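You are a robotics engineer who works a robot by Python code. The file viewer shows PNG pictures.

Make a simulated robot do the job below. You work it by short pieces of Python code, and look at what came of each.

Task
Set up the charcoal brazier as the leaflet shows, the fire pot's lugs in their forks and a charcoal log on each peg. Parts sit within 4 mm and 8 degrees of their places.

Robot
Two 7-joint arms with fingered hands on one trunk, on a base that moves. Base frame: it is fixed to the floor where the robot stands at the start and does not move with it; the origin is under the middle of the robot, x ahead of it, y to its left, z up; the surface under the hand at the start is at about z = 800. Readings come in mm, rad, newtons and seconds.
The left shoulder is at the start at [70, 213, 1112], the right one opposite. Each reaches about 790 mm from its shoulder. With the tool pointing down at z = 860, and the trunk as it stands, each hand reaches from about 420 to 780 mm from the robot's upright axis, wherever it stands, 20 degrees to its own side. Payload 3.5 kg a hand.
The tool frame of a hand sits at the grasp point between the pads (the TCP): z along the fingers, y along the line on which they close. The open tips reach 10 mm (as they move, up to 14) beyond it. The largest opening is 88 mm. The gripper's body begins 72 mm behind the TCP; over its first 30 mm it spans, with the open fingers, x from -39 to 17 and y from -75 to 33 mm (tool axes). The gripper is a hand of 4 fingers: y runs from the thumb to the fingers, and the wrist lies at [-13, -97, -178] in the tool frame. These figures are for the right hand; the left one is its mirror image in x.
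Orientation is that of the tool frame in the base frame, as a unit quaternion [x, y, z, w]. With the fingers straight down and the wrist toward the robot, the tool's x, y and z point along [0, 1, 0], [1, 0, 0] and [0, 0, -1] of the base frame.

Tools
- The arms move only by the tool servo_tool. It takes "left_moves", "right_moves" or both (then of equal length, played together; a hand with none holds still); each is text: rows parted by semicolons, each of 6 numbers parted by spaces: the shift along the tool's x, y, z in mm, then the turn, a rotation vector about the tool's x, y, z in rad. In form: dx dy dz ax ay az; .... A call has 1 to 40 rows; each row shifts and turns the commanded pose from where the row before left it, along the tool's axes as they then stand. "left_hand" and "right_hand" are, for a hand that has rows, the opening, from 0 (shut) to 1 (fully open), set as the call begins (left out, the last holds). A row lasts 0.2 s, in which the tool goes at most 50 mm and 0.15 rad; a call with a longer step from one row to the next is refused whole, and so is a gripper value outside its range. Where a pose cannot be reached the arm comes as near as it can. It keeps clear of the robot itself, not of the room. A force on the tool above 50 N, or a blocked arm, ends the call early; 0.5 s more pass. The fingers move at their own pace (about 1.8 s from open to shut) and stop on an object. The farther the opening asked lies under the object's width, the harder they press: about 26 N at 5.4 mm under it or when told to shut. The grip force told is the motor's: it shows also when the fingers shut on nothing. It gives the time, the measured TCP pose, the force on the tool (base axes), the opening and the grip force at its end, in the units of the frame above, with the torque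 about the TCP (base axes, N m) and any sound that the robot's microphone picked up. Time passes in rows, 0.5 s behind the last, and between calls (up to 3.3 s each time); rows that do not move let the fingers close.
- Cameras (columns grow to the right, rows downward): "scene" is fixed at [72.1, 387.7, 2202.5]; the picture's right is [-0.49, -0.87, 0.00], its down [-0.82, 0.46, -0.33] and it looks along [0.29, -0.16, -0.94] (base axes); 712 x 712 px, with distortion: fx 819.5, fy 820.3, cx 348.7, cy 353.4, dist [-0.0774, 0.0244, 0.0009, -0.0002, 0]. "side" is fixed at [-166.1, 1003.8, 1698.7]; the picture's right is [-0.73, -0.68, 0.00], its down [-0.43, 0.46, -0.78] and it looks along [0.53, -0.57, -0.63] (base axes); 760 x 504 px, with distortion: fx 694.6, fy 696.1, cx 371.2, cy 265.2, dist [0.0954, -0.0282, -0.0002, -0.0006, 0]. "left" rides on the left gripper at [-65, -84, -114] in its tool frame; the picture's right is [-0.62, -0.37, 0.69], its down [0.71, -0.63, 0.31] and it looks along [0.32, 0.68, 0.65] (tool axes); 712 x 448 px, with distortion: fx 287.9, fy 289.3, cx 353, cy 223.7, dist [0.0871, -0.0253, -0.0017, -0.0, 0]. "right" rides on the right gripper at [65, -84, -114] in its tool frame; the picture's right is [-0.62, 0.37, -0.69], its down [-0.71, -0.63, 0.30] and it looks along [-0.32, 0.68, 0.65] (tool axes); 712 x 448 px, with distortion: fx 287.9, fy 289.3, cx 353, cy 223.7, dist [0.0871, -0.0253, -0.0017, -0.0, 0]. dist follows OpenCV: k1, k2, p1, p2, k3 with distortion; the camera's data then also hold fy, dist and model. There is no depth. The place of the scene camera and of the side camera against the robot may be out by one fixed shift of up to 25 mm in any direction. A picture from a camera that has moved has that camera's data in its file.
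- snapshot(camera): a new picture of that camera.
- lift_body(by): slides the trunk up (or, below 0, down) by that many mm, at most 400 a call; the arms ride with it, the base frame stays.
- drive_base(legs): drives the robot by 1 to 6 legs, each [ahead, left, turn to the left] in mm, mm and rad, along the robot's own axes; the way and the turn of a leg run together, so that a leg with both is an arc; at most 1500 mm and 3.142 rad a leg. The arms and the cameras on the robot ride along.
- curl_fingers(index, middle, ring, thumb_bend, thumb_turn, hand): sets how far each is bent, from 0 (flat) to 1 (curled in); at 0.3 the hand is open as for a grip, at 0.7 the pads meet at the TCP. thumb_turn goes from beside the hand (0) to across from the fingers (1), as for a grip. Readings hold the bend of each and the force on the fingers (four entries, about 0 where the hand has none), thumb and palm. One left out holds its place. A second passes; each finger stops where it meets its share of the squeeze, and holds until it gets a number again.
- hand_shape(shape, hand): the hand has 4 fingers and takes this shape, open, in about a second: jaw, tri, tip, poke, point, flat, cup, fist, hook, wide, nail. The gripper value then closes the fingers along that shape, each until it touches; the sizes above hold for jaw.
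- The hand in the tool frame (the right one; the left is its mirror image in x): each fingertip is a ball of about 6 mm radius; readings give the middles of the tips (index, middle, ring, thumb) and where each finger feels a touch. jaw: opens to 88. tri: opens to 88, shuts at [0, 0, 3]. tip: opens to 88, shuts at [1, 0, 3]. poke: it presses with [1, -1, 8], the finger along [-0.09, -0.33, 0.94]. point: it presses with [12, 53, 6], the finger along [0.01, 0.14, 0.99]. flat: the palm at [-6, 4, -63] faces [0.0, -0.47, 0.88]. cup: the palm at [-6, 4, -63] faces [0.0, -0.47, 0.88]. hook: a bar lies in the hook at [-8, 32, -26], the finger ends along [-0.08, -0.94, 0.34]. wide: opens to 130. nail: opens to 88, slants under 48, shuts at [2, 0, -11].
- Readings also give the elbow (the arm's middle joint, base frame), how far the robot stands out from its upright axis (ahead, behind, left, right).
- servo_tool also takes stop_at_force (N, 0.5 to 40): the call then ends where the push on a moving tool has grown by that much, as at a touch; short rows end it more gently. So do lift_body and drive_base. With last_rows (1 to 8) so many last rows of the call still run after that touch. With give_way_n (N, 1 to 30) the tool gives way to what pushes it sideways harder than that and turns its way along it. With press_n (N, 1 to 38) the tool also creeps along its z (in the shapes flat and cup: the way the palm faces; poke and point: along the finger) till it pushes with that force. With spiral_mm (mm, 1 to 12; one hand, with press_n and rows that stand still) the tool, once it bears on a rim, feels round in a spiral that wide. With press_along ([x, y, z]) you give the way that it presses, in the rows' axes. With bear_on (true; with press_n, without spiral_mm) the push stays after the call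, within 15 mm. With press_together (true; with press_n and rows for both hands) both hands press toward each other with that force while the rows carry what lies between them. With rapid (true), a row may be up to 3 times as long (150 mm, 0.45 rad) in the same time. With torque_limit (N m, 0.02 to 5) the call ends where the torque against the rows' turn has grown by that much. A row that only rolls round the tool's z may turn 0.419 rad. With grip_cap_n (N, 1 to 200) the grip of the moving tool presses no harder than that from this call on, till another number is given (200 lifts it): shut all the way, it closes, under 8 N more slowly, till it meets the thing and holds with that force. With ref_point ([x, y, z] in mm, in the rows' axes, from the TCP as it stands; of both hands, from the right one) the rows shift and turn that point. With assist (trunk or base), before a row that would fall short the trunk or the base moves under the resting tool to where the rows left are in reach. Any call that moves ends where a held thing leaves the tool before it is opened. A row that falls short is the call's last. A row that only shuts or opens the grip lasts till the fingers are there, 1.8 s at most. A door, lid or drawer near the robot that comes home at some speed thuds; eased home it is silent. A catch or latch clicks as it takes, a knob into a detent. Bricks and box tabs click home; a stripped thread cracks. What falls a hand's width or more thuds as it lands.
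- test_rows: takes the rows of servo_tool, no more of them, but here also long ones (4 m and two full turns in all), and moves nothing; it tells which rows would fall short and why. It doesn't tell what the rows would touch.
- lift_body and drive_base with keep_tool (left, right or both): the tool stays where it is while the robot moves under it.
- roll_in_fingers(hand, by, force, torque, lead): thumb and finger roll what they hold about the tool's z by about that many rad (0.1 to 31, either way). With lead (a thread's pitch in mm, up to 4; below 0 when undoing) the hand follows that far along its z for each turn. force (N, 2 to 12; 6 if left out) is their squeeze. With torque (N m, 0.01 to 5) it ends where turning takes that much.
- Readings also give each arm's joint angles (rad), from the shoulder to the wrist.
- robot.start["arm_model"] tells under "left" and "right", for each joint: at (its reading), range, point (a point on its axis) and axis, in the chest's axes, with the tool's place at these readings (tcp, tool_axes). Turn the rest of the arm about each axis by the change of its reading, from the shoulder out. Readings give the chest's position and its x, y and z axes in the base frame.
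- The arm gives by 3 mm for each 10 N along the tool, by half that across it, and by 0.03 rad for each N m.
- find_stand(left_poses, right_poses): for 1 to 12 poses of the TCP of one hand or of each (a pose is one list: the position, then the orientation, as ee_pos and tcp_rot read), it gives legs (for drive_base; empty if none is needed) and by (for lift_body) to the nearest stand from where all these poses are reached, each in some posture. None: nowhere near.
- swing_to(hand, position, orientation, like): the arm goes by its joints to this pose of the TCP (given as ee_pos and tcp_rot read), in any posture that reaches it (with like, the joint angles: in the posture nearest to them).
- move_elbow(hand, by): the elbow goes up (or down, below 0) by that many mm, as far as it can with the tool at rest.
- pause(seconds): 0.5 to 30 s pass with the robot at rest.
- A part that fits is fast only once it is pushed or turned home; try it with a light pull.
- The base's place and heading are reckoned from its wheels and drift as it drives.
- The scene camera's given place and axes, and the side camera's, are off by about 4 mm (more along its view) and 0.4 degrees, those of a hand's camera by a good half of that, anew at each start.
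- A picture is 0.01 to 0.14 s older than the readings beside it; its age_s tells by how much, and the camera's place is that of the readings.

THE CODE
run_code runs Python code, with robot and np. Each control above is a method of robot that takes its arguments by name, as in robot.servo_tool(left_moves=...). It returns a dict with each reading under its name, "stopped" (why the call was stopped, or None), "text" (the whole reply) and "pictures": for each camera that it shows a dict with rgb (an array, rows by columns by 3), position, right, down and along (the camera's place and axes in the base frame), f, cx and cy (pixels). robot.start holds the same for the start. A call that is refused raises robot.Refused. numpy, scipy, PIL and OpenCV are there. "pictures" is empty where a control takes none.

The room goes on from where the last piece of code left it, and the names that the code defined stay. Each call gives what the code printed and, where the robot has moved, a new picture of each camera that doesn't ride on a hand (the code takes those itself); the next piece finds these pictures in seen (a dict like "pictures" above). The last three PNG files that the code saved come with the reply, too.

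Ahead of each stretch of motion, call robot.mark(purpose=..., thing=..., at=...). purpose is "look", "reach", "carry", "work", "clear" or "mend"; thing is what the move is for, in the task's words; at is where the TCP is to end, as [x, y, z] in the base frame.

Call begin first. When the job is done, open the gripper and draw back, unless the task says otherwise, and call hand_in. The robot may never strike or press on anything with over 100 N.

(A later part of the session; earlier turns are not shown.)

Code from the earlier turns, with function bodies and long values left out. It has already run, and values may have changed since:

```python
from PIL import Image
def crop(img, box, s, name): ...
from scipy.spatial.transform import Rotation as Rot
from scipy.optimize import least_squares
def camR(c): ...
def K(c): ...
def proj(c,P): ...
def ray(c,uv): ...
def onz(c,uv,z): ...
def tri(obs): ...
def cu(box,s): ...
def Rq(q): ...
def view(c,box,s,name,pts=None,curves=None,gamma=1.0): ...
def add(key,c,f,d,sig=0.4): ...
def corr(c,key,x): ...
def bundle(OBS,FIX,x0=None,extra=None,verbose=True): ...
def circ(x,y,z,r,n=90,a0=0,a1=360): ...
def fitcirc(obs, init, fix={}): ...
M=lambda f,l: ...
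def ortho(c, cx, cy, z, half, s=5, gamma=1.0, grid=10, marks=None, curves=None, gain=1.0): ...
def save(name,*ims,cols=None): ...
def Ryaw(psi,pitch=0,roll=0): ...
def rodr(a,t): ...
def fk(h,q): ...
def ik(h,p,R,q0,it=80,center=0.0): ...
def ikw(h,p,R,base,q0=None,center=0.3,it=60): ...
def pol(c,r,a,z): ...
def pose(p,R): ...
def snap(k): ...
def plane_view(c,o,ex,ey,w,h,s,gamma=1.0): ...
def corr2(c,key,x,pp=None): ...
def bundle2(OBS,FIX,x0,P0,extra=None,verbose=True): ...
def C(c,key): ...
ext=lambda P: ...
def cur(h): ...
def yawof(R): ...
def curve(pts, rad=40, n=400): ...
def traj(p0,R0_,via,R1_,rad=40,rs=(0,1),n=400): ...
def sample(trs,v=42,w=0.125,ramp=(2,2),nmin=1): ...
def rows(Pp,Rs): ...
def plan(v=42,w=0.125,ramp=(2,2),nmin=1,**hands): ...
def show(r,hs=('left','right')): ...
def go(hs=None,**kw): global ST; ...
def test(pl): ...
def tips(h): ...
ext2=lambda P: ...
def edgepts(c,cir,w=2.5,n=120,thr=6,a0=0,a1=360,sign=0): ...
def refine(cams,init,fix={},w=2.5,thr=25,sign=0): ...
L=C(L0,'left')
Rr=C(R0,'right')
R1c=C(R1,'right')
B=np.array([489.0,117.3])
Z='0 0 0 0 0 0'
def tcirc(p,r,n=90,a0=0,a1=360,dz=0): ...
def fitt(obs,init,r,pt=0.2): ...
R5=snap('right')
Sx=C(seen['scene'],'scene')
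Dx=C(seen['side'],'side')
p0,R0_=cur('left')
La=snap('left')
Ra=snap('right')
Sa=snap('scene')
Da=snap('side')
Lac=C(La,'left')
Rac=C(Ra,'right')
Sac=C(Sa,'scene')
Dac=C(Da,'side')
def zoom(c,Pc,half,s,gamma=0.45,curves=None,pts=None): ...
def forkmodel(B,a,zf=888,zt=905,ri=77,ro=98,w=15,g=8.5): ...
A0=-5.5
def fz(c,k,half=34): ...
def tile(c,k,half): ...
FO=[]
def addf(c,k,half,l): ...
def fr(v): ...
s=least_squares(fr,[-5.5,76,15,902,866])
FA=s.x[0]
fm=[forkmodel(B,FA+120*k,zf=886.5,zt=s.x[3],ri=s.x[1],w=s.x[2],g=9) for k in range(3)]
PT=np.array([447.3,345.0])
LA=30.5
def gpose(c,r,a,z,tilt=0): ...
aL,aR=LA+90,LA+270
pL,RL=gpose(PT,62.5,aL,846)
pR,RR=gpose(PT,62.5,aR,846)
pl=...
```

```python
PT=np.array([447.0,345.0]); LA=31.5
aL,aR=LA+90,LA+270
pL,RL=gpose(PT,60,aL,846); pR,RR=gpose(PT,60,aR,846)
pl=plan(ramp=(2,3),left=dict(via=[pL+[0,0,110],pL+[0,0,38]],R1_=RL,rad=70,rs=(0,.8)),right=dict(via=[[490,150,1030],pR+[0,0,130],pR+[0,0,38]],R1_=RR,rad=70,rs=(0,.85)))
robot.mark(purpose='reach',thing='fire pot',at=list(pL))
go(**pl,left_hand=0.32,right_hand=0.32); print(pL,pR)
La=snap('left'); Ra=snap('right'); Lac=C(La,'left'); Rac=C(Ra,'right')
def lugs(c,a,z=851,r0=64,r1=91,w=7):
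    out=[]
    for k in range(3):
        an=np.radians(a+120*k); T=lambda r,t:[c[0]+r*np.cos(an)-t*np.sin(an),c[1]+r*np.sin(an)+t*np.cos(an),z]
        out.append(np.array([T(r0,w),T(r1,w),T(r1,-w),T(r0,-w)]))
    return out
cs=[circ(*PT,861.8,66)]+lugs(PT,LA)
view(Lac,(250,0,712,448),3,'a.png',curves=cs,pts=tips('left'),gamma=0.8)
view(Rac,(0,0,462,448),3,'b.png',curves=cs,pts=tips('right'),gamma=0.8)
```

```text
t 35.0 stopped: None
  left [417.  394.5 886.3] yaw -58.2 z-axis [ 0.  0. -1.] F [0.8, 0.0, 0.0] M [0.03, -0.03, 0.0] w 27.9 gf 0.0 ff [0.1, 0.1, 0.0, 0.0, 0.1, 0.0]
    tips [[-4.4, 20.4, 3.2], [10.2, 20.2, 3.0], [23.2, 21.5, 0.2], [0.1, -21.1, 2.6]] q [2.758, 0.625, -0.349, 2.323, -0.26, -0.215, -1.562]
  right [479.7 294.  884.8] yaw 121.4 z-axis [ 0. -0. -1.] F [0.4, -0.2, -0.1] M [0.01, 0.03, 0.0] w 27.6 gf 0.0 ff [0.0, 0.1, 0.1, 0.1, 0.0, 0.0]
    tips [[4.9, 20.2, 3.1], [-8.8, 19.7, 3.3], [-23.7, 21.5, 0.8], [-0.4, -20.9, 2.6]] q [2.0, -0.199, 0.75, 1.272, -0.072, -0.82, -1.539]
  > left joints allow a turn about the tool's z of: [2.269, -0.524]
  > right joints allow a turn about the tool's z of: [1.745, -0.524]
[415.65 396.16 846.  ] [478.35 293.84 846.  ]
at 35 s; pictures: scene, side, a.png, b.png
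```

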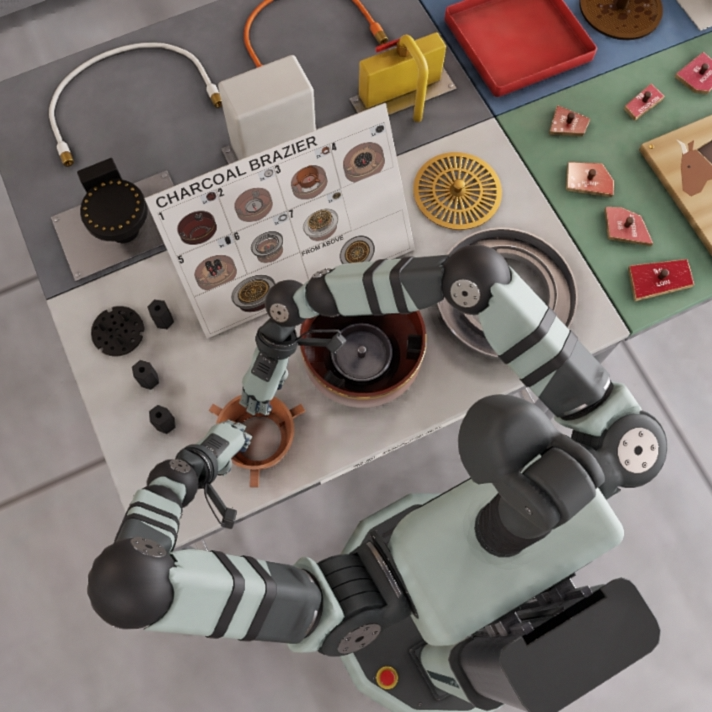

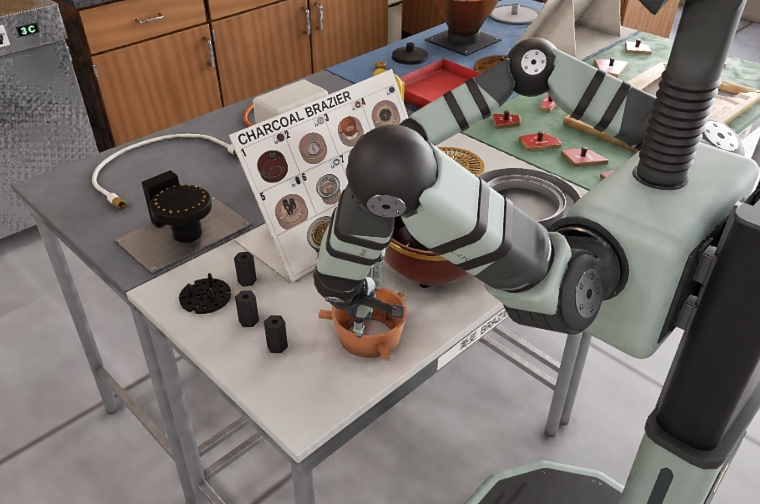

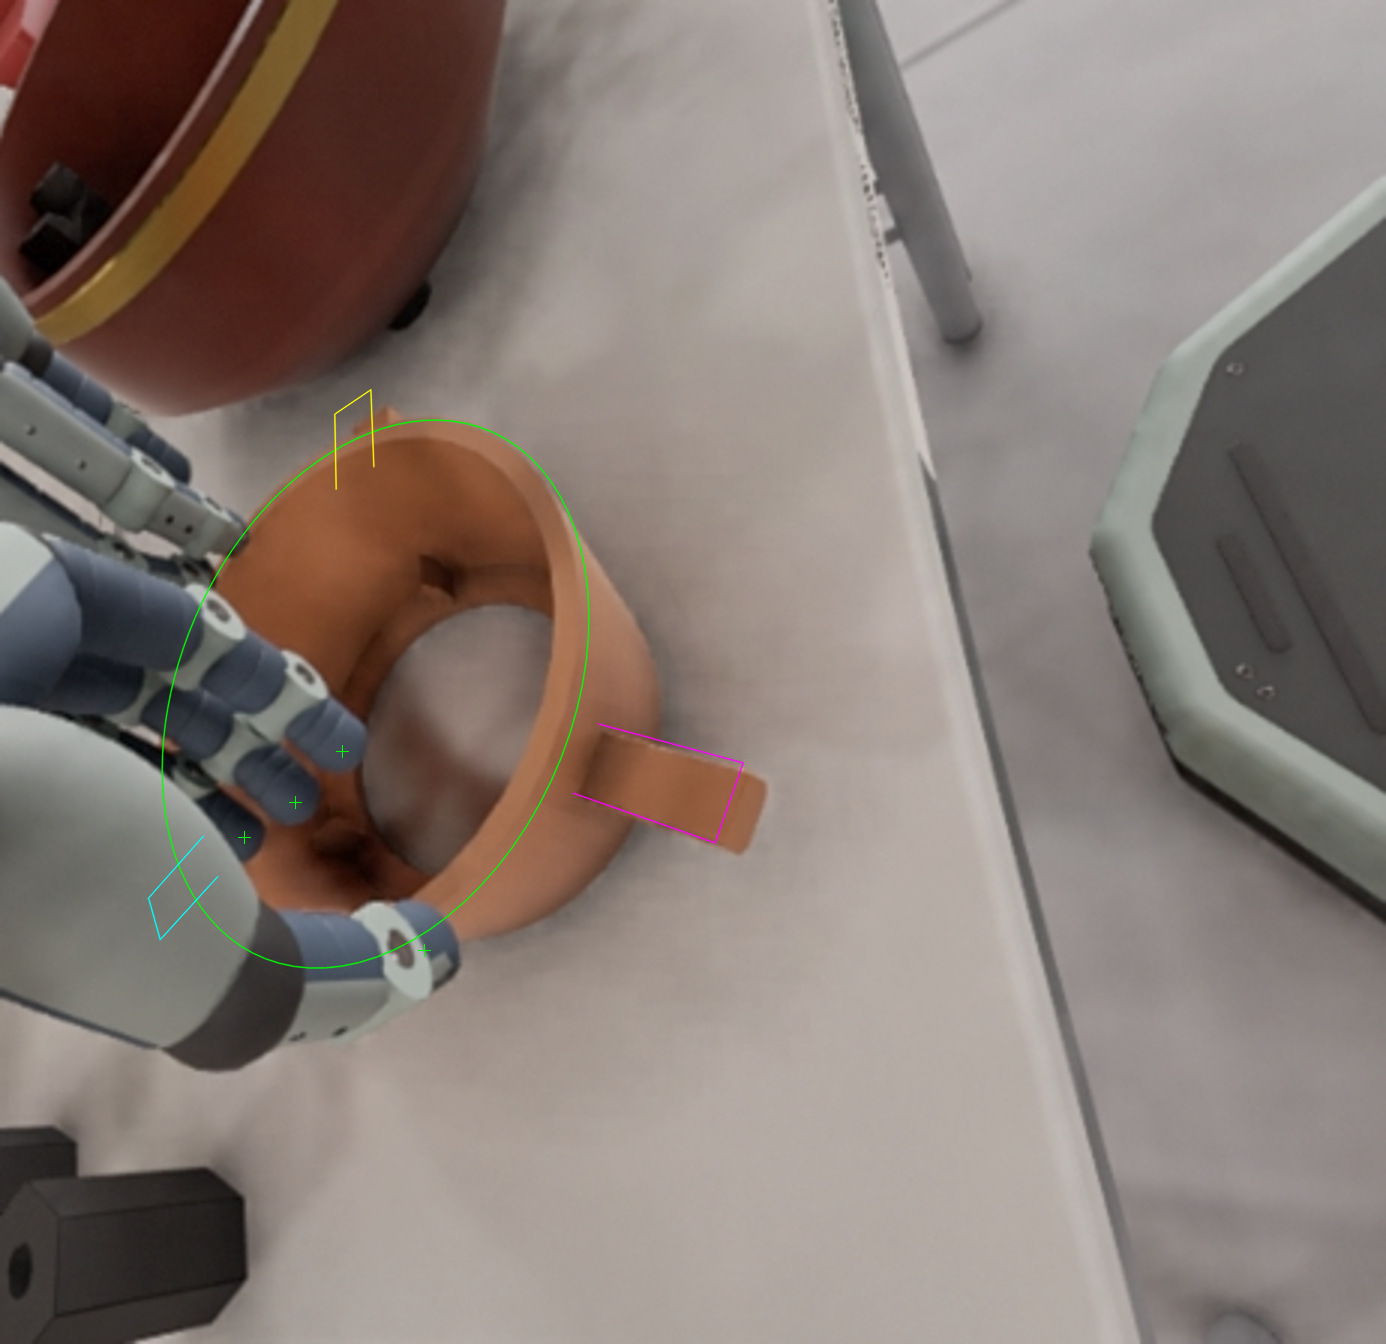

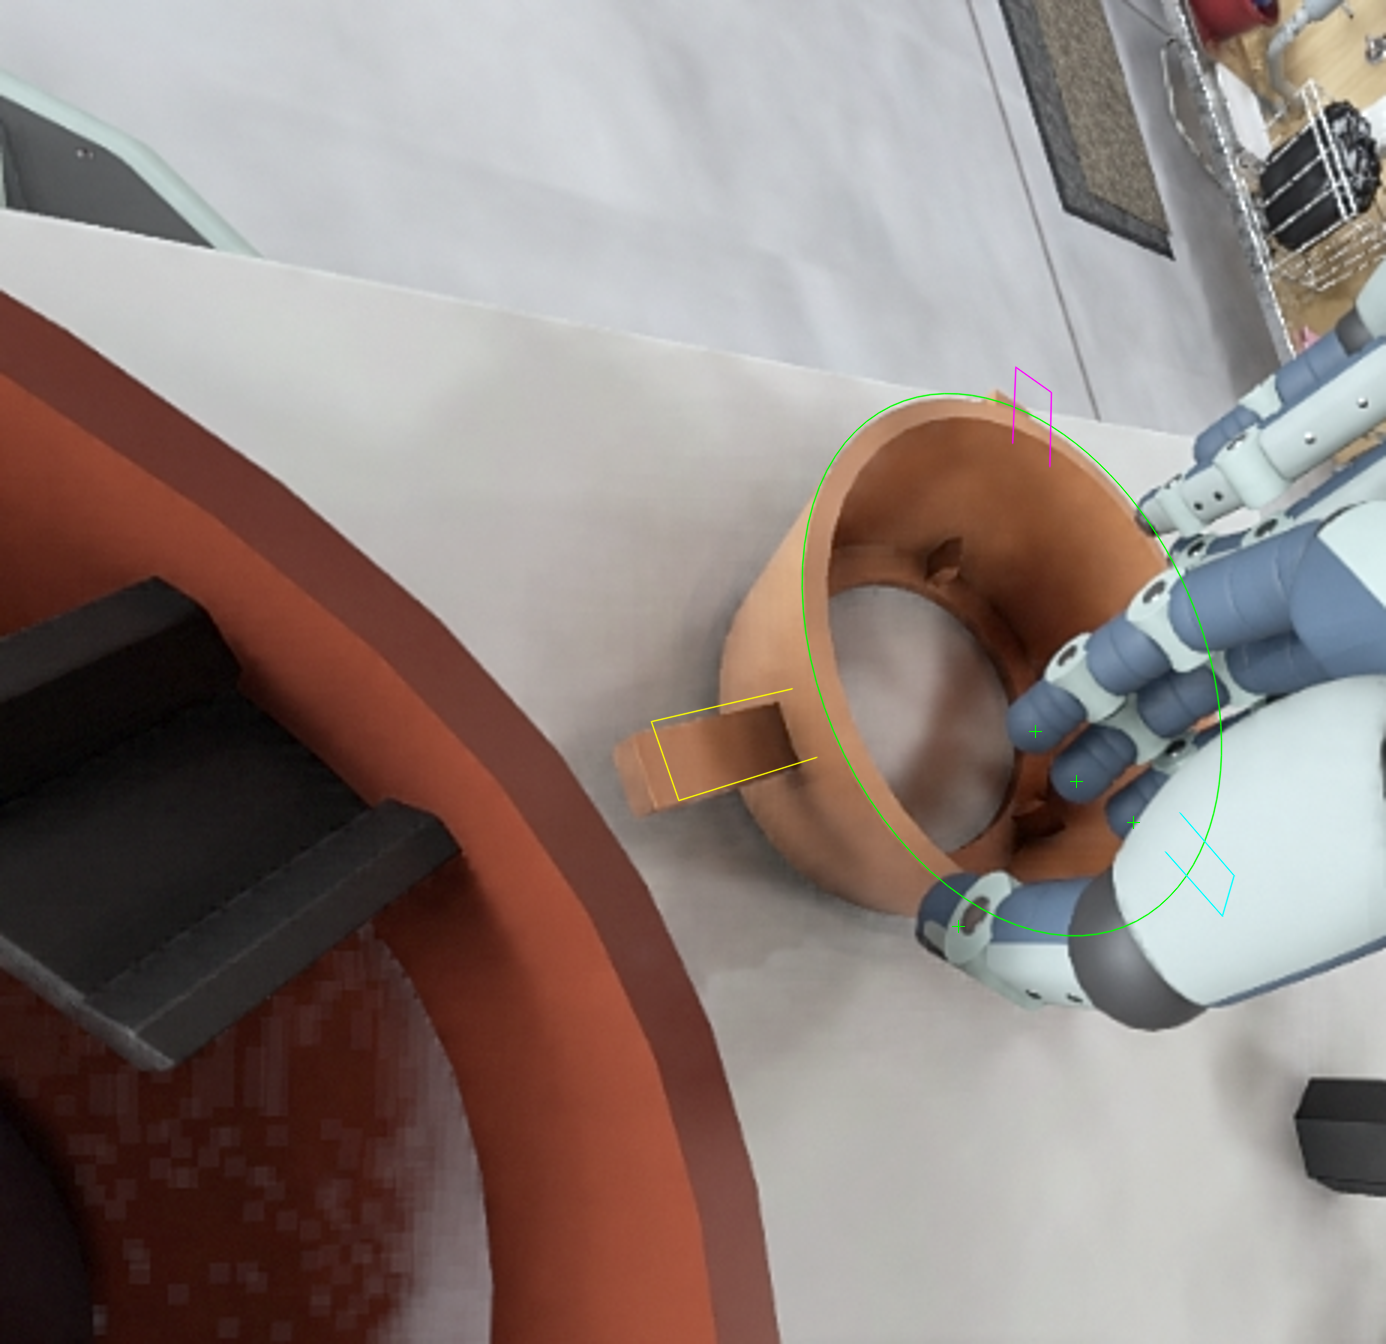

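```python
print('L',refine([(Lac,140,330)],[*PT,861.8,66],fix={3:66},thr=12))
print('R',refine([(Rac,130,290)],[*PT,861.8,66],fix={3:66},thr=12))
print('both',refine([(Lac,140,330),(Rac,130,290)],[*PT,861.8,66],thr=12))
save('a.png',*[ortho(c,*PT,z,100,3.8,0.8,curves=lugs(PT,LA)+[circ(*PT,0,66)]) for z in (861,846) for c in (Lac,Rac)],cols=2)
save('b.png',zoom(Lac,pol(PT,45,LA+240,815),25,12,0.6),zoom(Rac,pol(PT,45,LA+120,815),25,12,0.6))
```

```text
L (array([449.16, 342.94, 861.25,  66.  ]), np.float64(0.35), [105])
R (array([447.32, 346.02, 860.23,  66.  ]), np.float64(0.17), [111])
both (array([447.82, 343.63, 862.48,  65.18]), np.float64(0.28), [103, 110])
at 35 s; pictures: a.png, z.png, b.png
```

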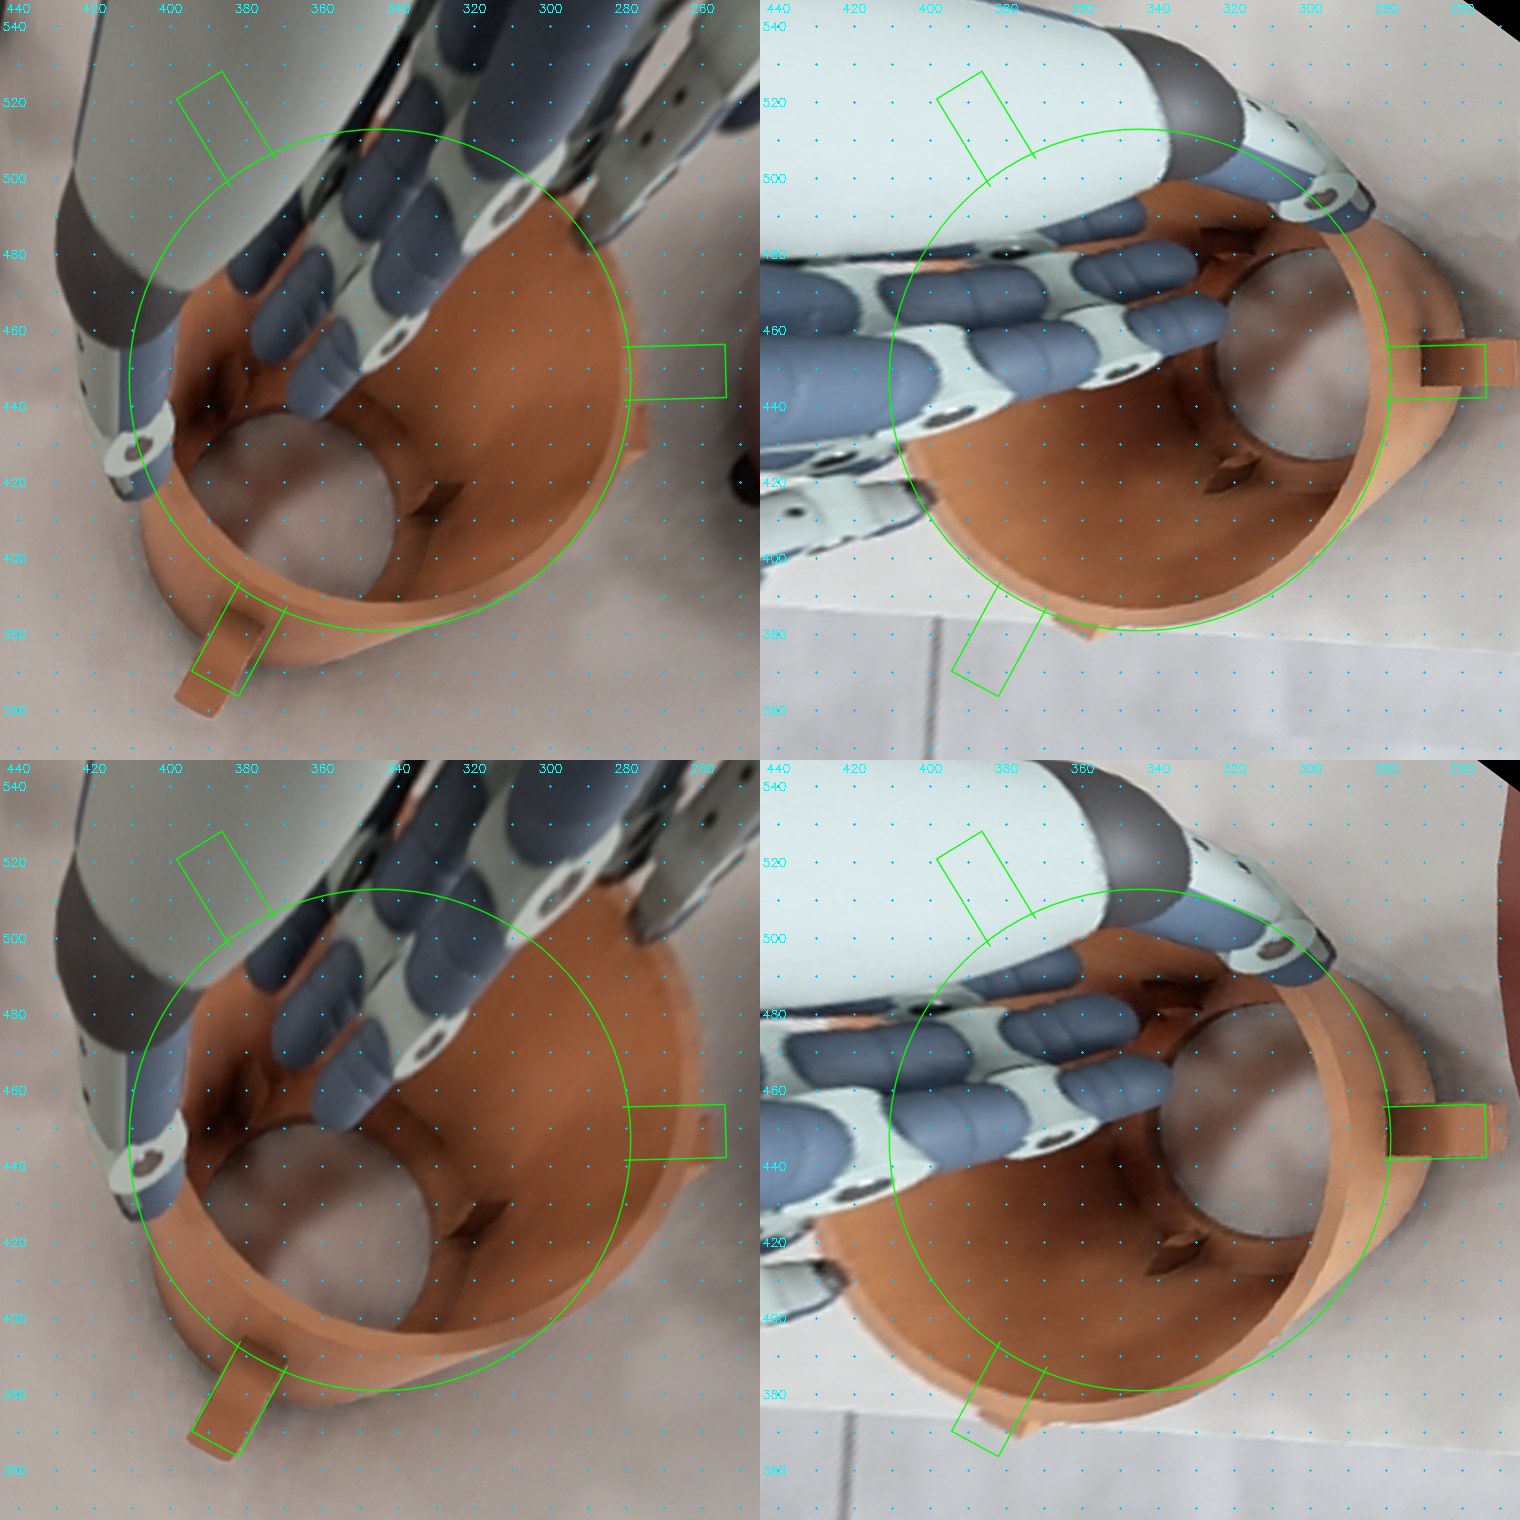

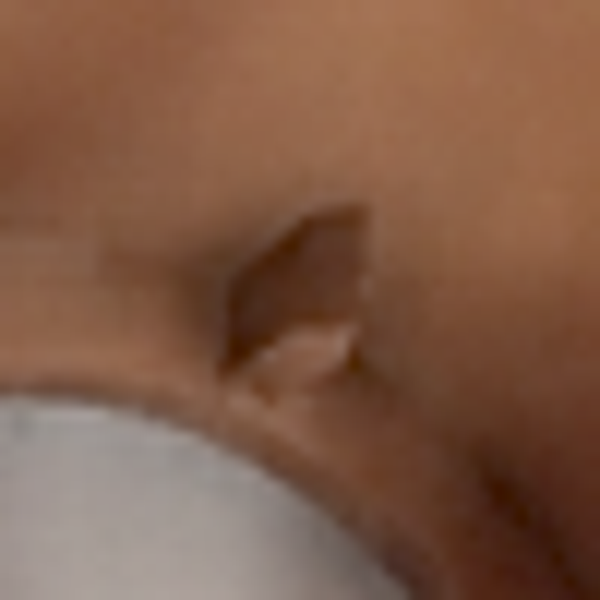

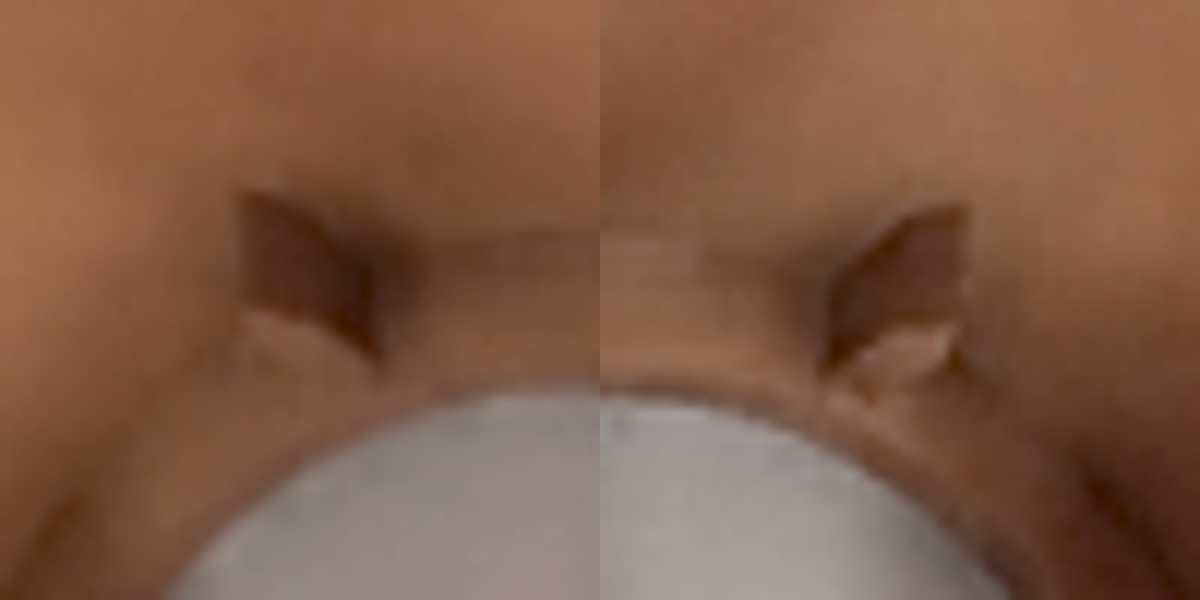

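```python
PT=np.array([447.7,344.0])
pL,RL=gpose(PT,59.3,aL,846); pR,RR=gpose(PT,59.3,aR,846)
pl=plan(v=14,left=dict(via=[pL+[0,0,20],pL],R1_=RL,rad=10),right=dict(via=[pR+[0,0,20],pR],R1_=RR,rad=10))
robot.mark(purpose='reach',thing='fire pot',at=list(pL))
go(**pl); print(pL,pR)
La=snap('left'); Ra=snap('right'); Lac=C(La,'left'); Rac=C(Ra,'right')
cs=[circ(*PT,862.5,65.2)]+lugs(PT,LA,846)
view(Lac,(250,0,712,448),3,'a.png',curves=cs,pts=tips('left'),gamma=0.8)
view(Rac,(0,0,462,448),3,'b.png',curves=cs,pts=tips('right'),gamma=0.8)
```

```text
t 36.5 stopped: None
  left [415.  393.5 847.4] yaw -58.8 z-axis [ 0.  0. -1.] F [-0.1, 0.9, -0.1] M [-0.02, -0.02, -0.01] w 27.9 gf 0.1 ff [0.1, 0.0, 0.1, 0.0, 0.1, 0.1]
    tips [[-4.4, 20.4, 3.2], [10.2, 20.2, 3.0], [23.2, 21.5, 0.2], [0.1, -21.1, 2.6]] q [2.597, 0.677, -0.304, 2.285, -0.281, -0.136, -1.635]
  right [478.6 294.3 845. ] yaw 121.4 z-axis [ 0. -0. -1.] F [0.1, 0.5, 0.1] M [0.02, 0.01, 0.03] w 27.6 gf 0.1 ff [0.0, 0.0, 0.0, 0.0, 0.0, 0.0]
    tips [[4.9, 20.2, 3.1], [-8.8, 19.7, 3.3], [-23.7, 21.5, 0.8], [-0.4, -20.9, 2.6]] q [1.908, -0.215, 0.735, 1.237, -0.035, -0.78, -1.611]
  > left joints allow a turn about the tool's z of: [2.269, -0.698]
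  > right joints allow a turn about the tool's z of: [1.745, -0.524]
[416.72 394.56 846.  ] [478.68 293.44 846.  ]
at 36 s; pictures: scene, side, a.png, b.png
```

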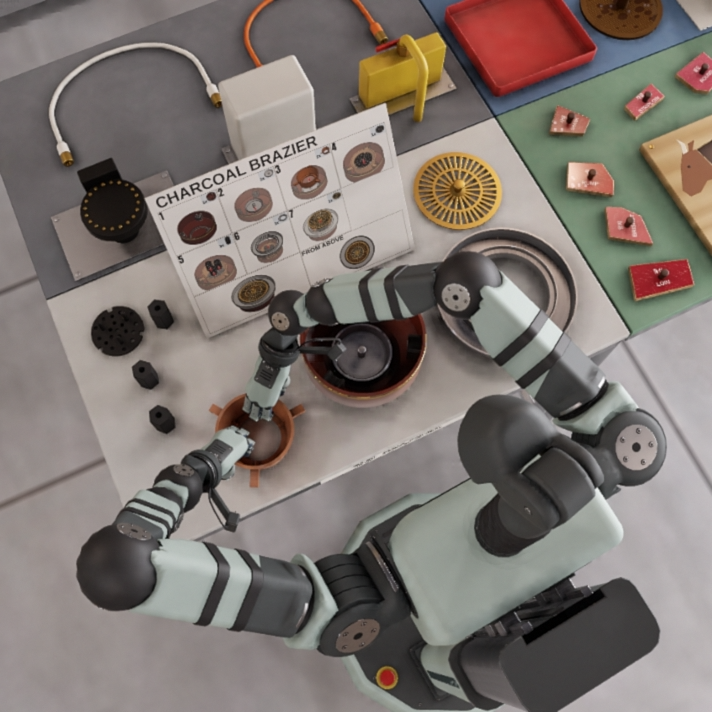

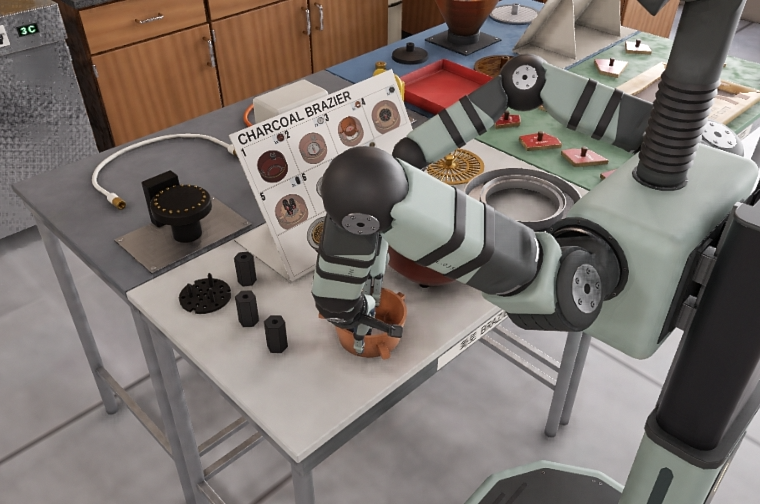

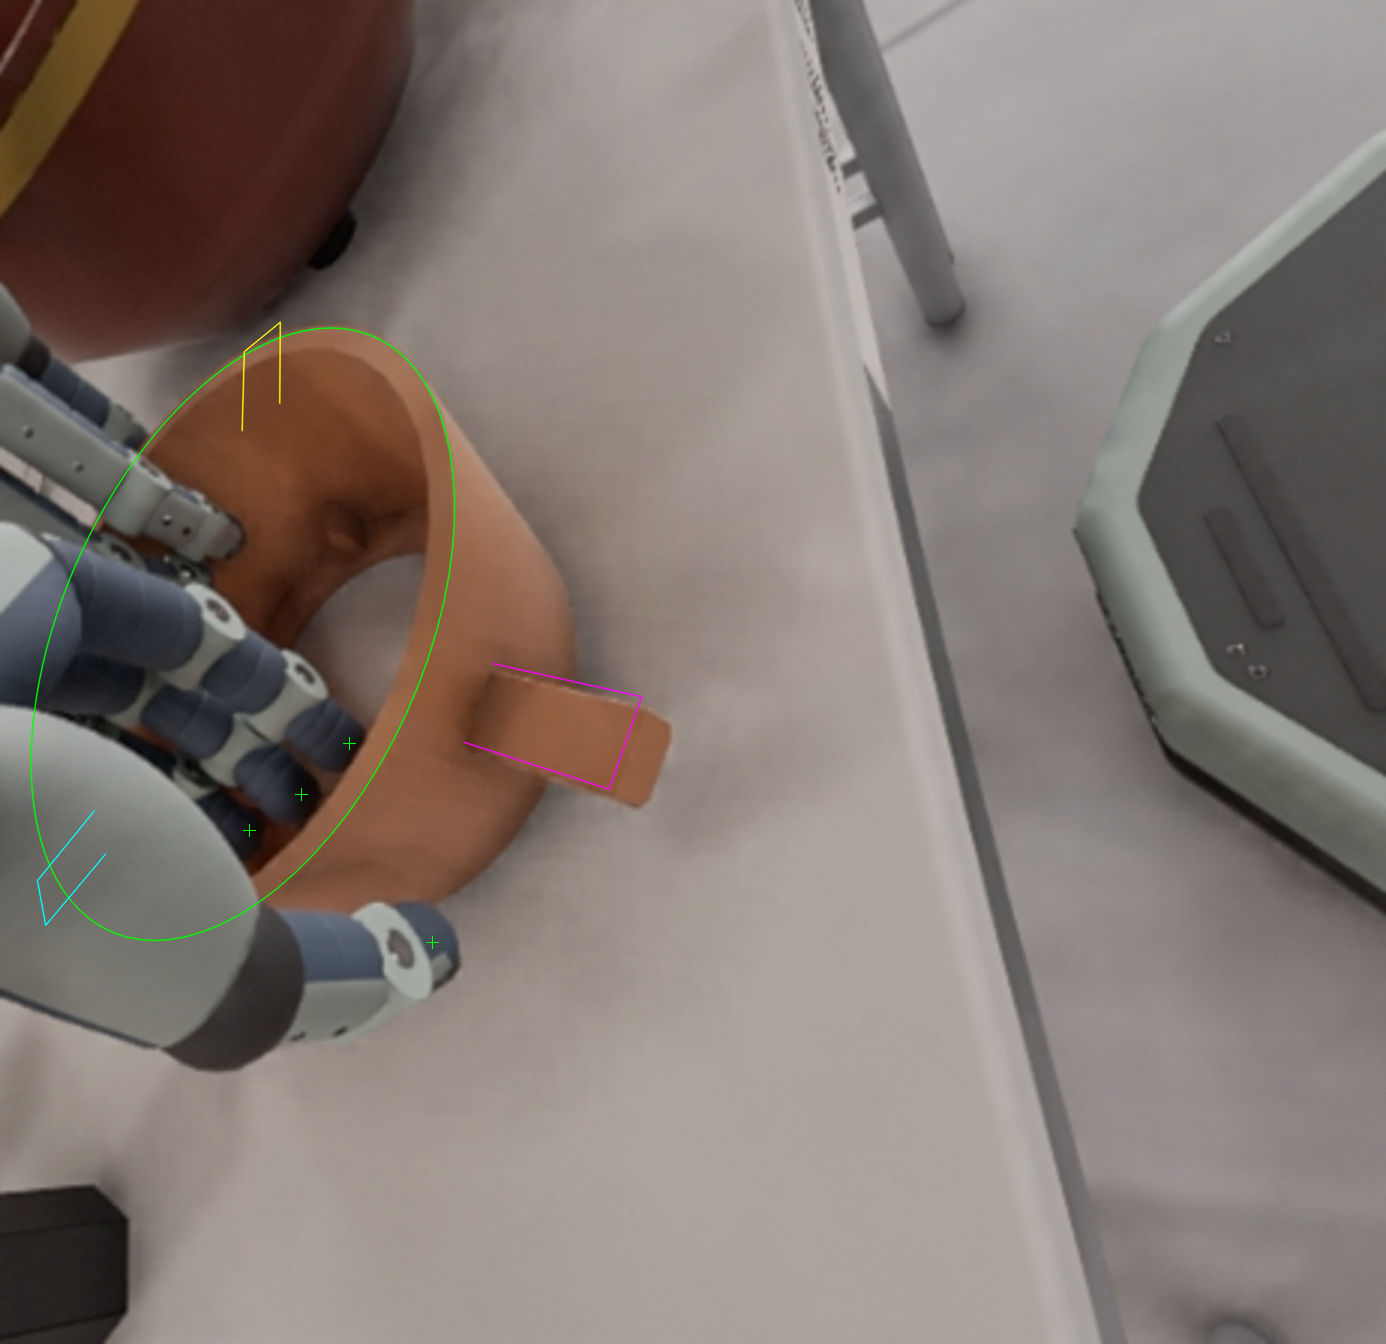

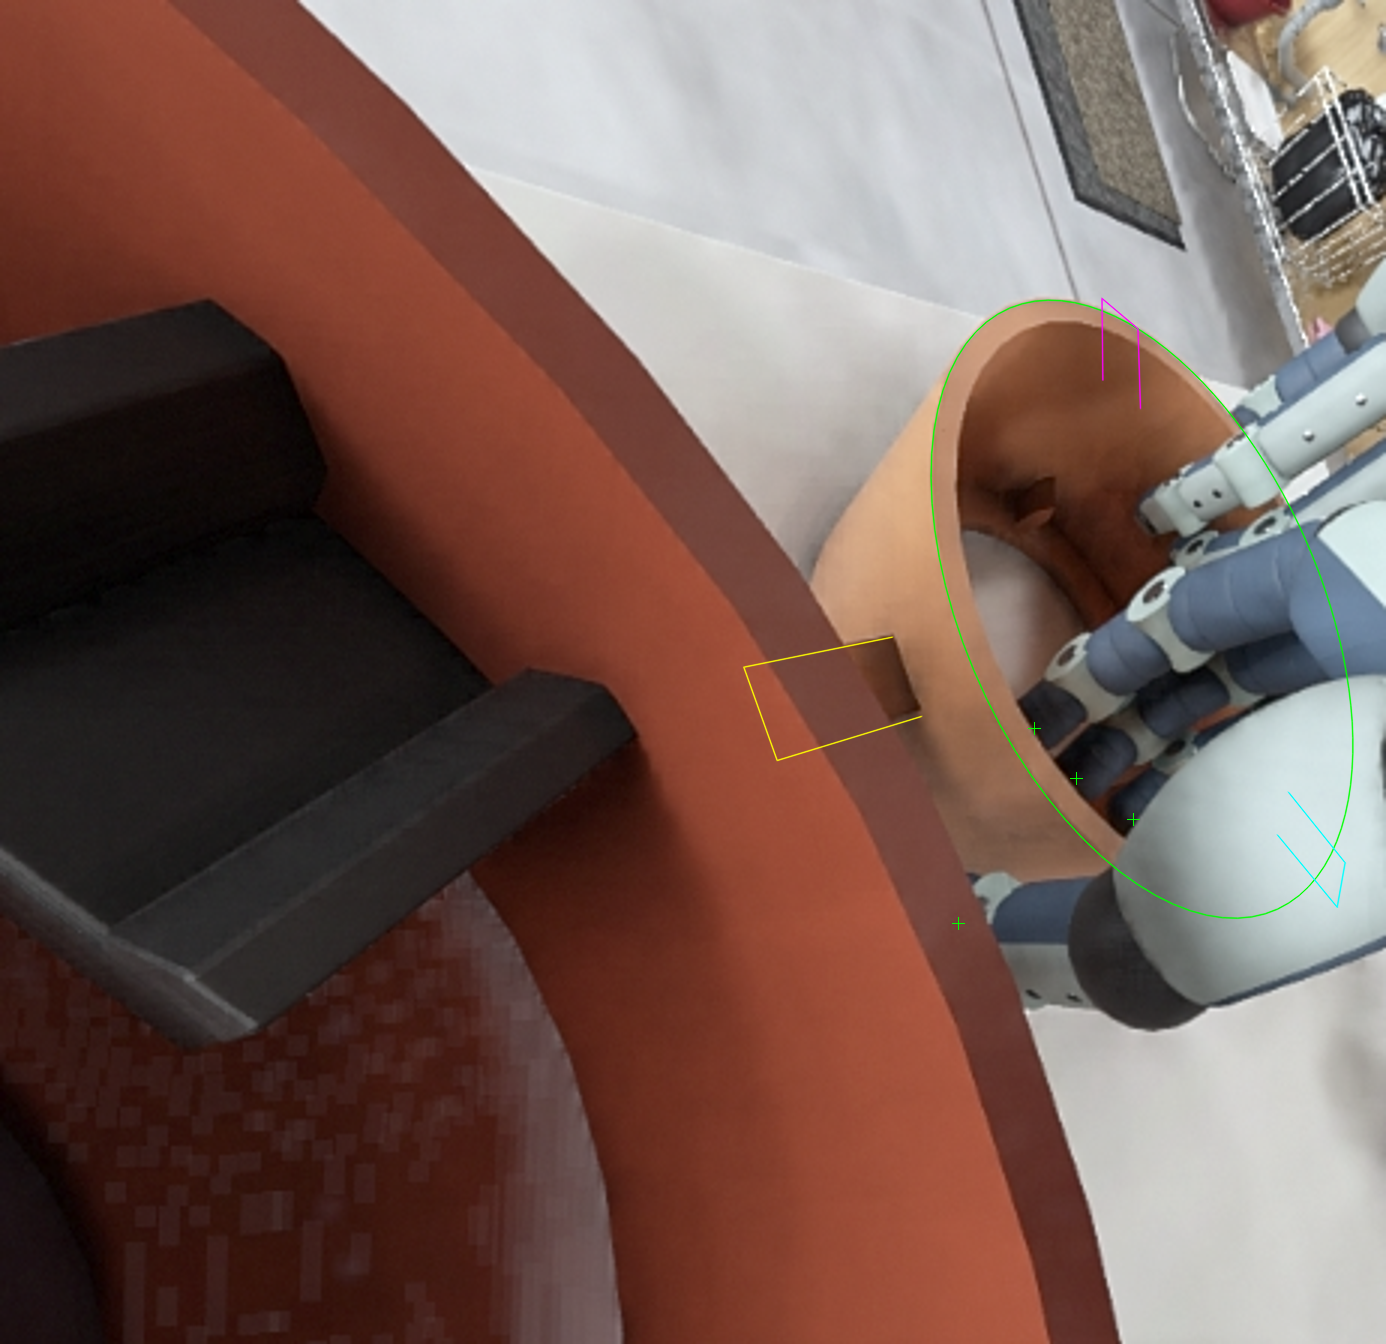

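```python
ZZ=lambda n:'; '.join([Z]*n)
go(left_moves=ZZ(7),right_moves=ZZ(7),left_hand=0.0,right_hand=0.0,grip_cap_n=14)
def both(c0,via,dyaw,rad=40,rs=(0,1),tilt=None,**kw):
    # rigid carry of both hands; c0 is the reference point of the held thing
    Rend=Rot.from_euler('z',np.radians(dyaw))
    if tilt is not None: Rend=Rot.from_rotvec(tilt)*Rend
    Pp,Rs=traj(np.array(c0,float),np.eye(3),via,Rend.as_matrix(),rad,rs)
    d={}
    for h in('left','right'):
        p,R=cur(h); d[h]=(Pp+Rs.apply(p-np.array(c0)),Rs*Rot.from_matrix(R))
    return plan(**kw,**d)
c0=np.r_[PT,862.5]
pl=both(c0,[c0+[0,0,135],[*B,997],[*B,945]],FA-LA,rad=[40,25],rs=(0.2,0.85),v=28,ramp=(3,3))
test(pl)
La=snap('left'); Ra=snap('right'); Lac=C(La,'left'); Rac=C(Ra,'right')
view(Lac,(250,50,550,400),3,'a.png',curves=cs,gamma=0.8)
```

```text
t 38.8 stopped: None
  left [415.  393.4 847.4] yaw -58.9 z-axis [ 0.  0. -1.] F [0.1, -1.1, 0.4] M [-0.02, -0.03, -0.08] w 1.9 gf 13.8 ff [5.8, 6.6, 1.2, 0.0, 12.8, 0.0]
    tips [[-4.5, 5.5, 3.3], [9.2, 6.0, 3.5], [22.8, 8.9, 0.7], [0.6, -8.9, 2.2]] q [2.597, 0.679, -0.304, 2.285, -0.283, -0.138, -1.637]
  right [478.4 294.5 845.5] yaw 121.6 z-axis [ 0.  0. -1.] F [-0.7, 0.8, 0.4] M [0.06, -0.03, 0.1] w 1.4 gf 13.4 ff [6.2, 5.9, 1.3, 0.0, 13.1, 0.1]
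    tips [[5.1, 5.2, 2.8], [-8.9, 7.6, 3.5], [-23.6, 11.1, -0.1], [0.2, -7.3, 3.3]] q [1.908, -0.215, 0.735, 1.237, -0.035, -0.782, -1.611]
  > left_mean force: [0.23, -0.77, 0.19]
  > left_touch: [[-5.2, 0.4, 2.7], [9.4, 1.8, 5.2], [24.5, 4.8, 0.2], [0.3, -5.1, 2.6]]
  > right_mean force: [-0.29, 0.37, 0.25]
  > right_touch: [[5.5, 2.4, 4.1], [-10.0, 4.3, 4.2], [-26.0, 6.8, 0.3], [0.4, -3.9, 2.0]]
  > left joints allow a turn about the tool's z of: [2.269, -0.698]
  > right joints allow a turn about the tool's z of: [1.745, -0.524]
18 rows: every row is in reach
left fingertips at the last pose, as now bent (base frame): [[488.0, 174.0, 925.0], [502.0, 172.0, 924.0], [516.0, 168.0, 928.0], [494.0, 188.0, 926.0]]
right fingertips at the last pose, as now bent (base frame): [[481.0, 65.0, 925.0], [495.0, 65.0, 924.0], [510.0, 68.0, 928.0], [485.0, 51.0, 925.0]]
at 39 s; pictures: scene, side, a.png
```

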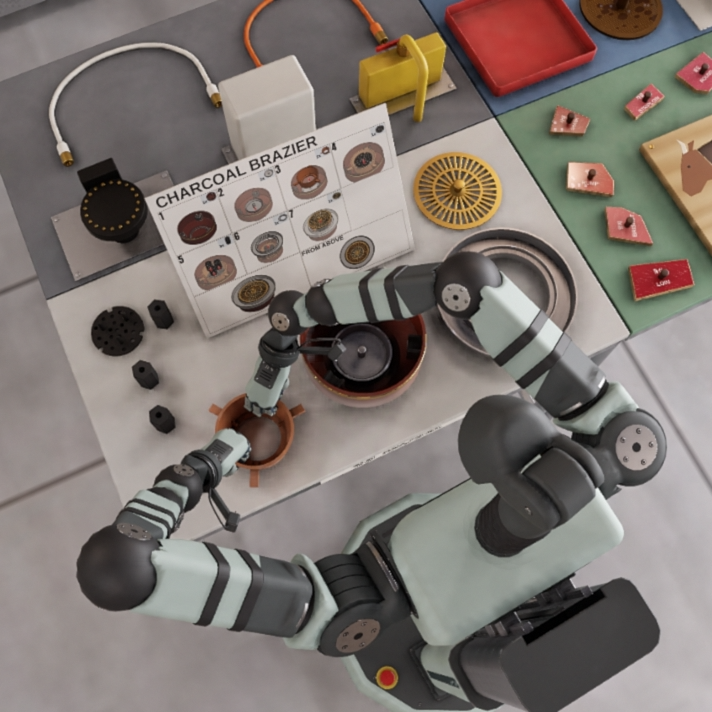

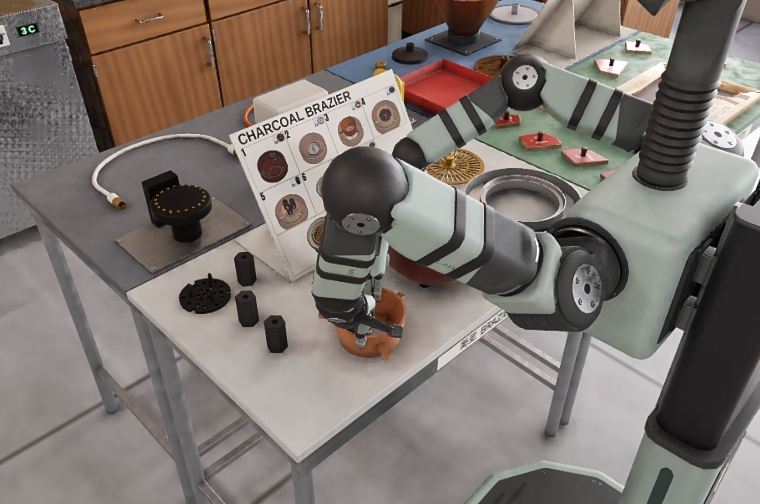

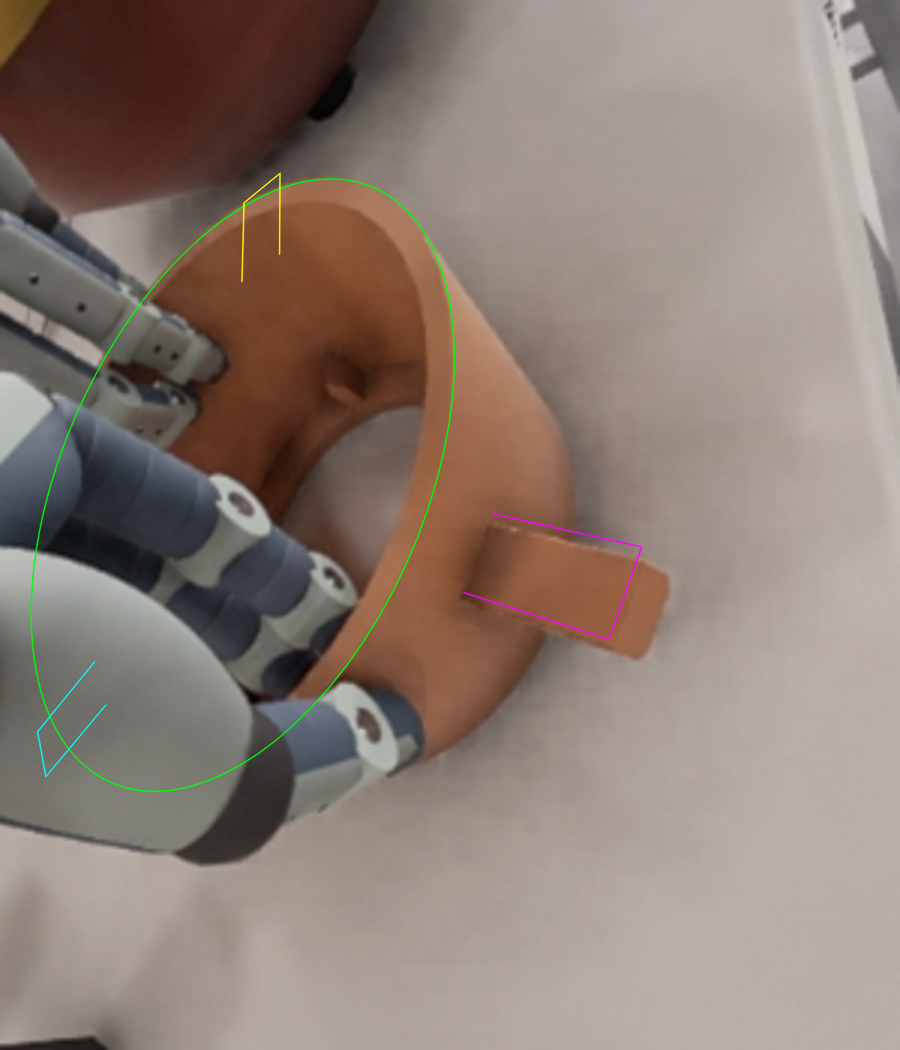

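```python
robot.mark(purpose='carry',thing='fire pot',at=list(pol(B,59.3,FA+90,897)))
pl=both(c0,[c0+[0,0,30]],0,v=9,ramp=(2,1))
go(**pl)
La2=snap('left'); Ra2=snap('right')
cs2=[circ(*PT,892.5,65.2)]+lugs(PT,LA,876)
view(C(La2,'left'),(250,50,550,400),3,'a.png',curves=cs2,gamma=0.8)
view(C(Ra2,'right'),(162,50,462,400),3,'b.png',curves=cs2,gamma=0.8)
```

```text
t 40.2 stopped: None
  left [415.5 395.2 876.4] yaw -58.9 z-axis [ 0. -0. -1.] F [0.5, -0.6, -1.7] M [-0.06, -0.03, -0.05] w 1.8 gf 13.6 ff [6.2, 6.7, 1.0, 0.0, 12.8, 0.0]
    tips [[-4.5, 5.5, 3.3], [9.2, 6.0, 3.5], [22.8, 8.9, 0.7], [0.6, -8.9, 2.2]] q [2.719, 0.637, -0.344, 2.313, -0.271, -0.204, -1.587]
  right [478.5 294.6 875.3] yaw 121.7 z-axis [ 0.  0. -1.] F [-0.3, 0.1, -2.1] M [0.02, 0.02, 0.02] w 1.1 gf 14.0 ff [6.4, 5.8, 1.0, 0.0, 12.7, 0.1]
    tips [[5.0, 7.7, 2.9], [-8.9, 7.6, 3.5], [-23.6, 11.1, -0.1], [0.2, -7.3, 3.3]] q [1.974, -0.197, 0.766, 1.264, -0.035, -0.817, -1.574]
  > left_touch: [[-5.1, -0.2, 2.4], [10.1, 2.2, 4.7], [24.9, 5.1, -0.1], [0.5, -5.5, 1.3]]
  > right_touch: [[5.1, 3.0, 4.0], [-10.1, 4.1, 4.8], [-26.3, 7.3, -0.6], [-0.3, -3.5, 2.2]]
  > left joints allow a turn about the tool's z of: [2.269, -0.524]
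  > right joints allow a turn about the tool's z of: [1.745, -0.524]
at 40 s; pictures: scene, side, a.png, b.png
```

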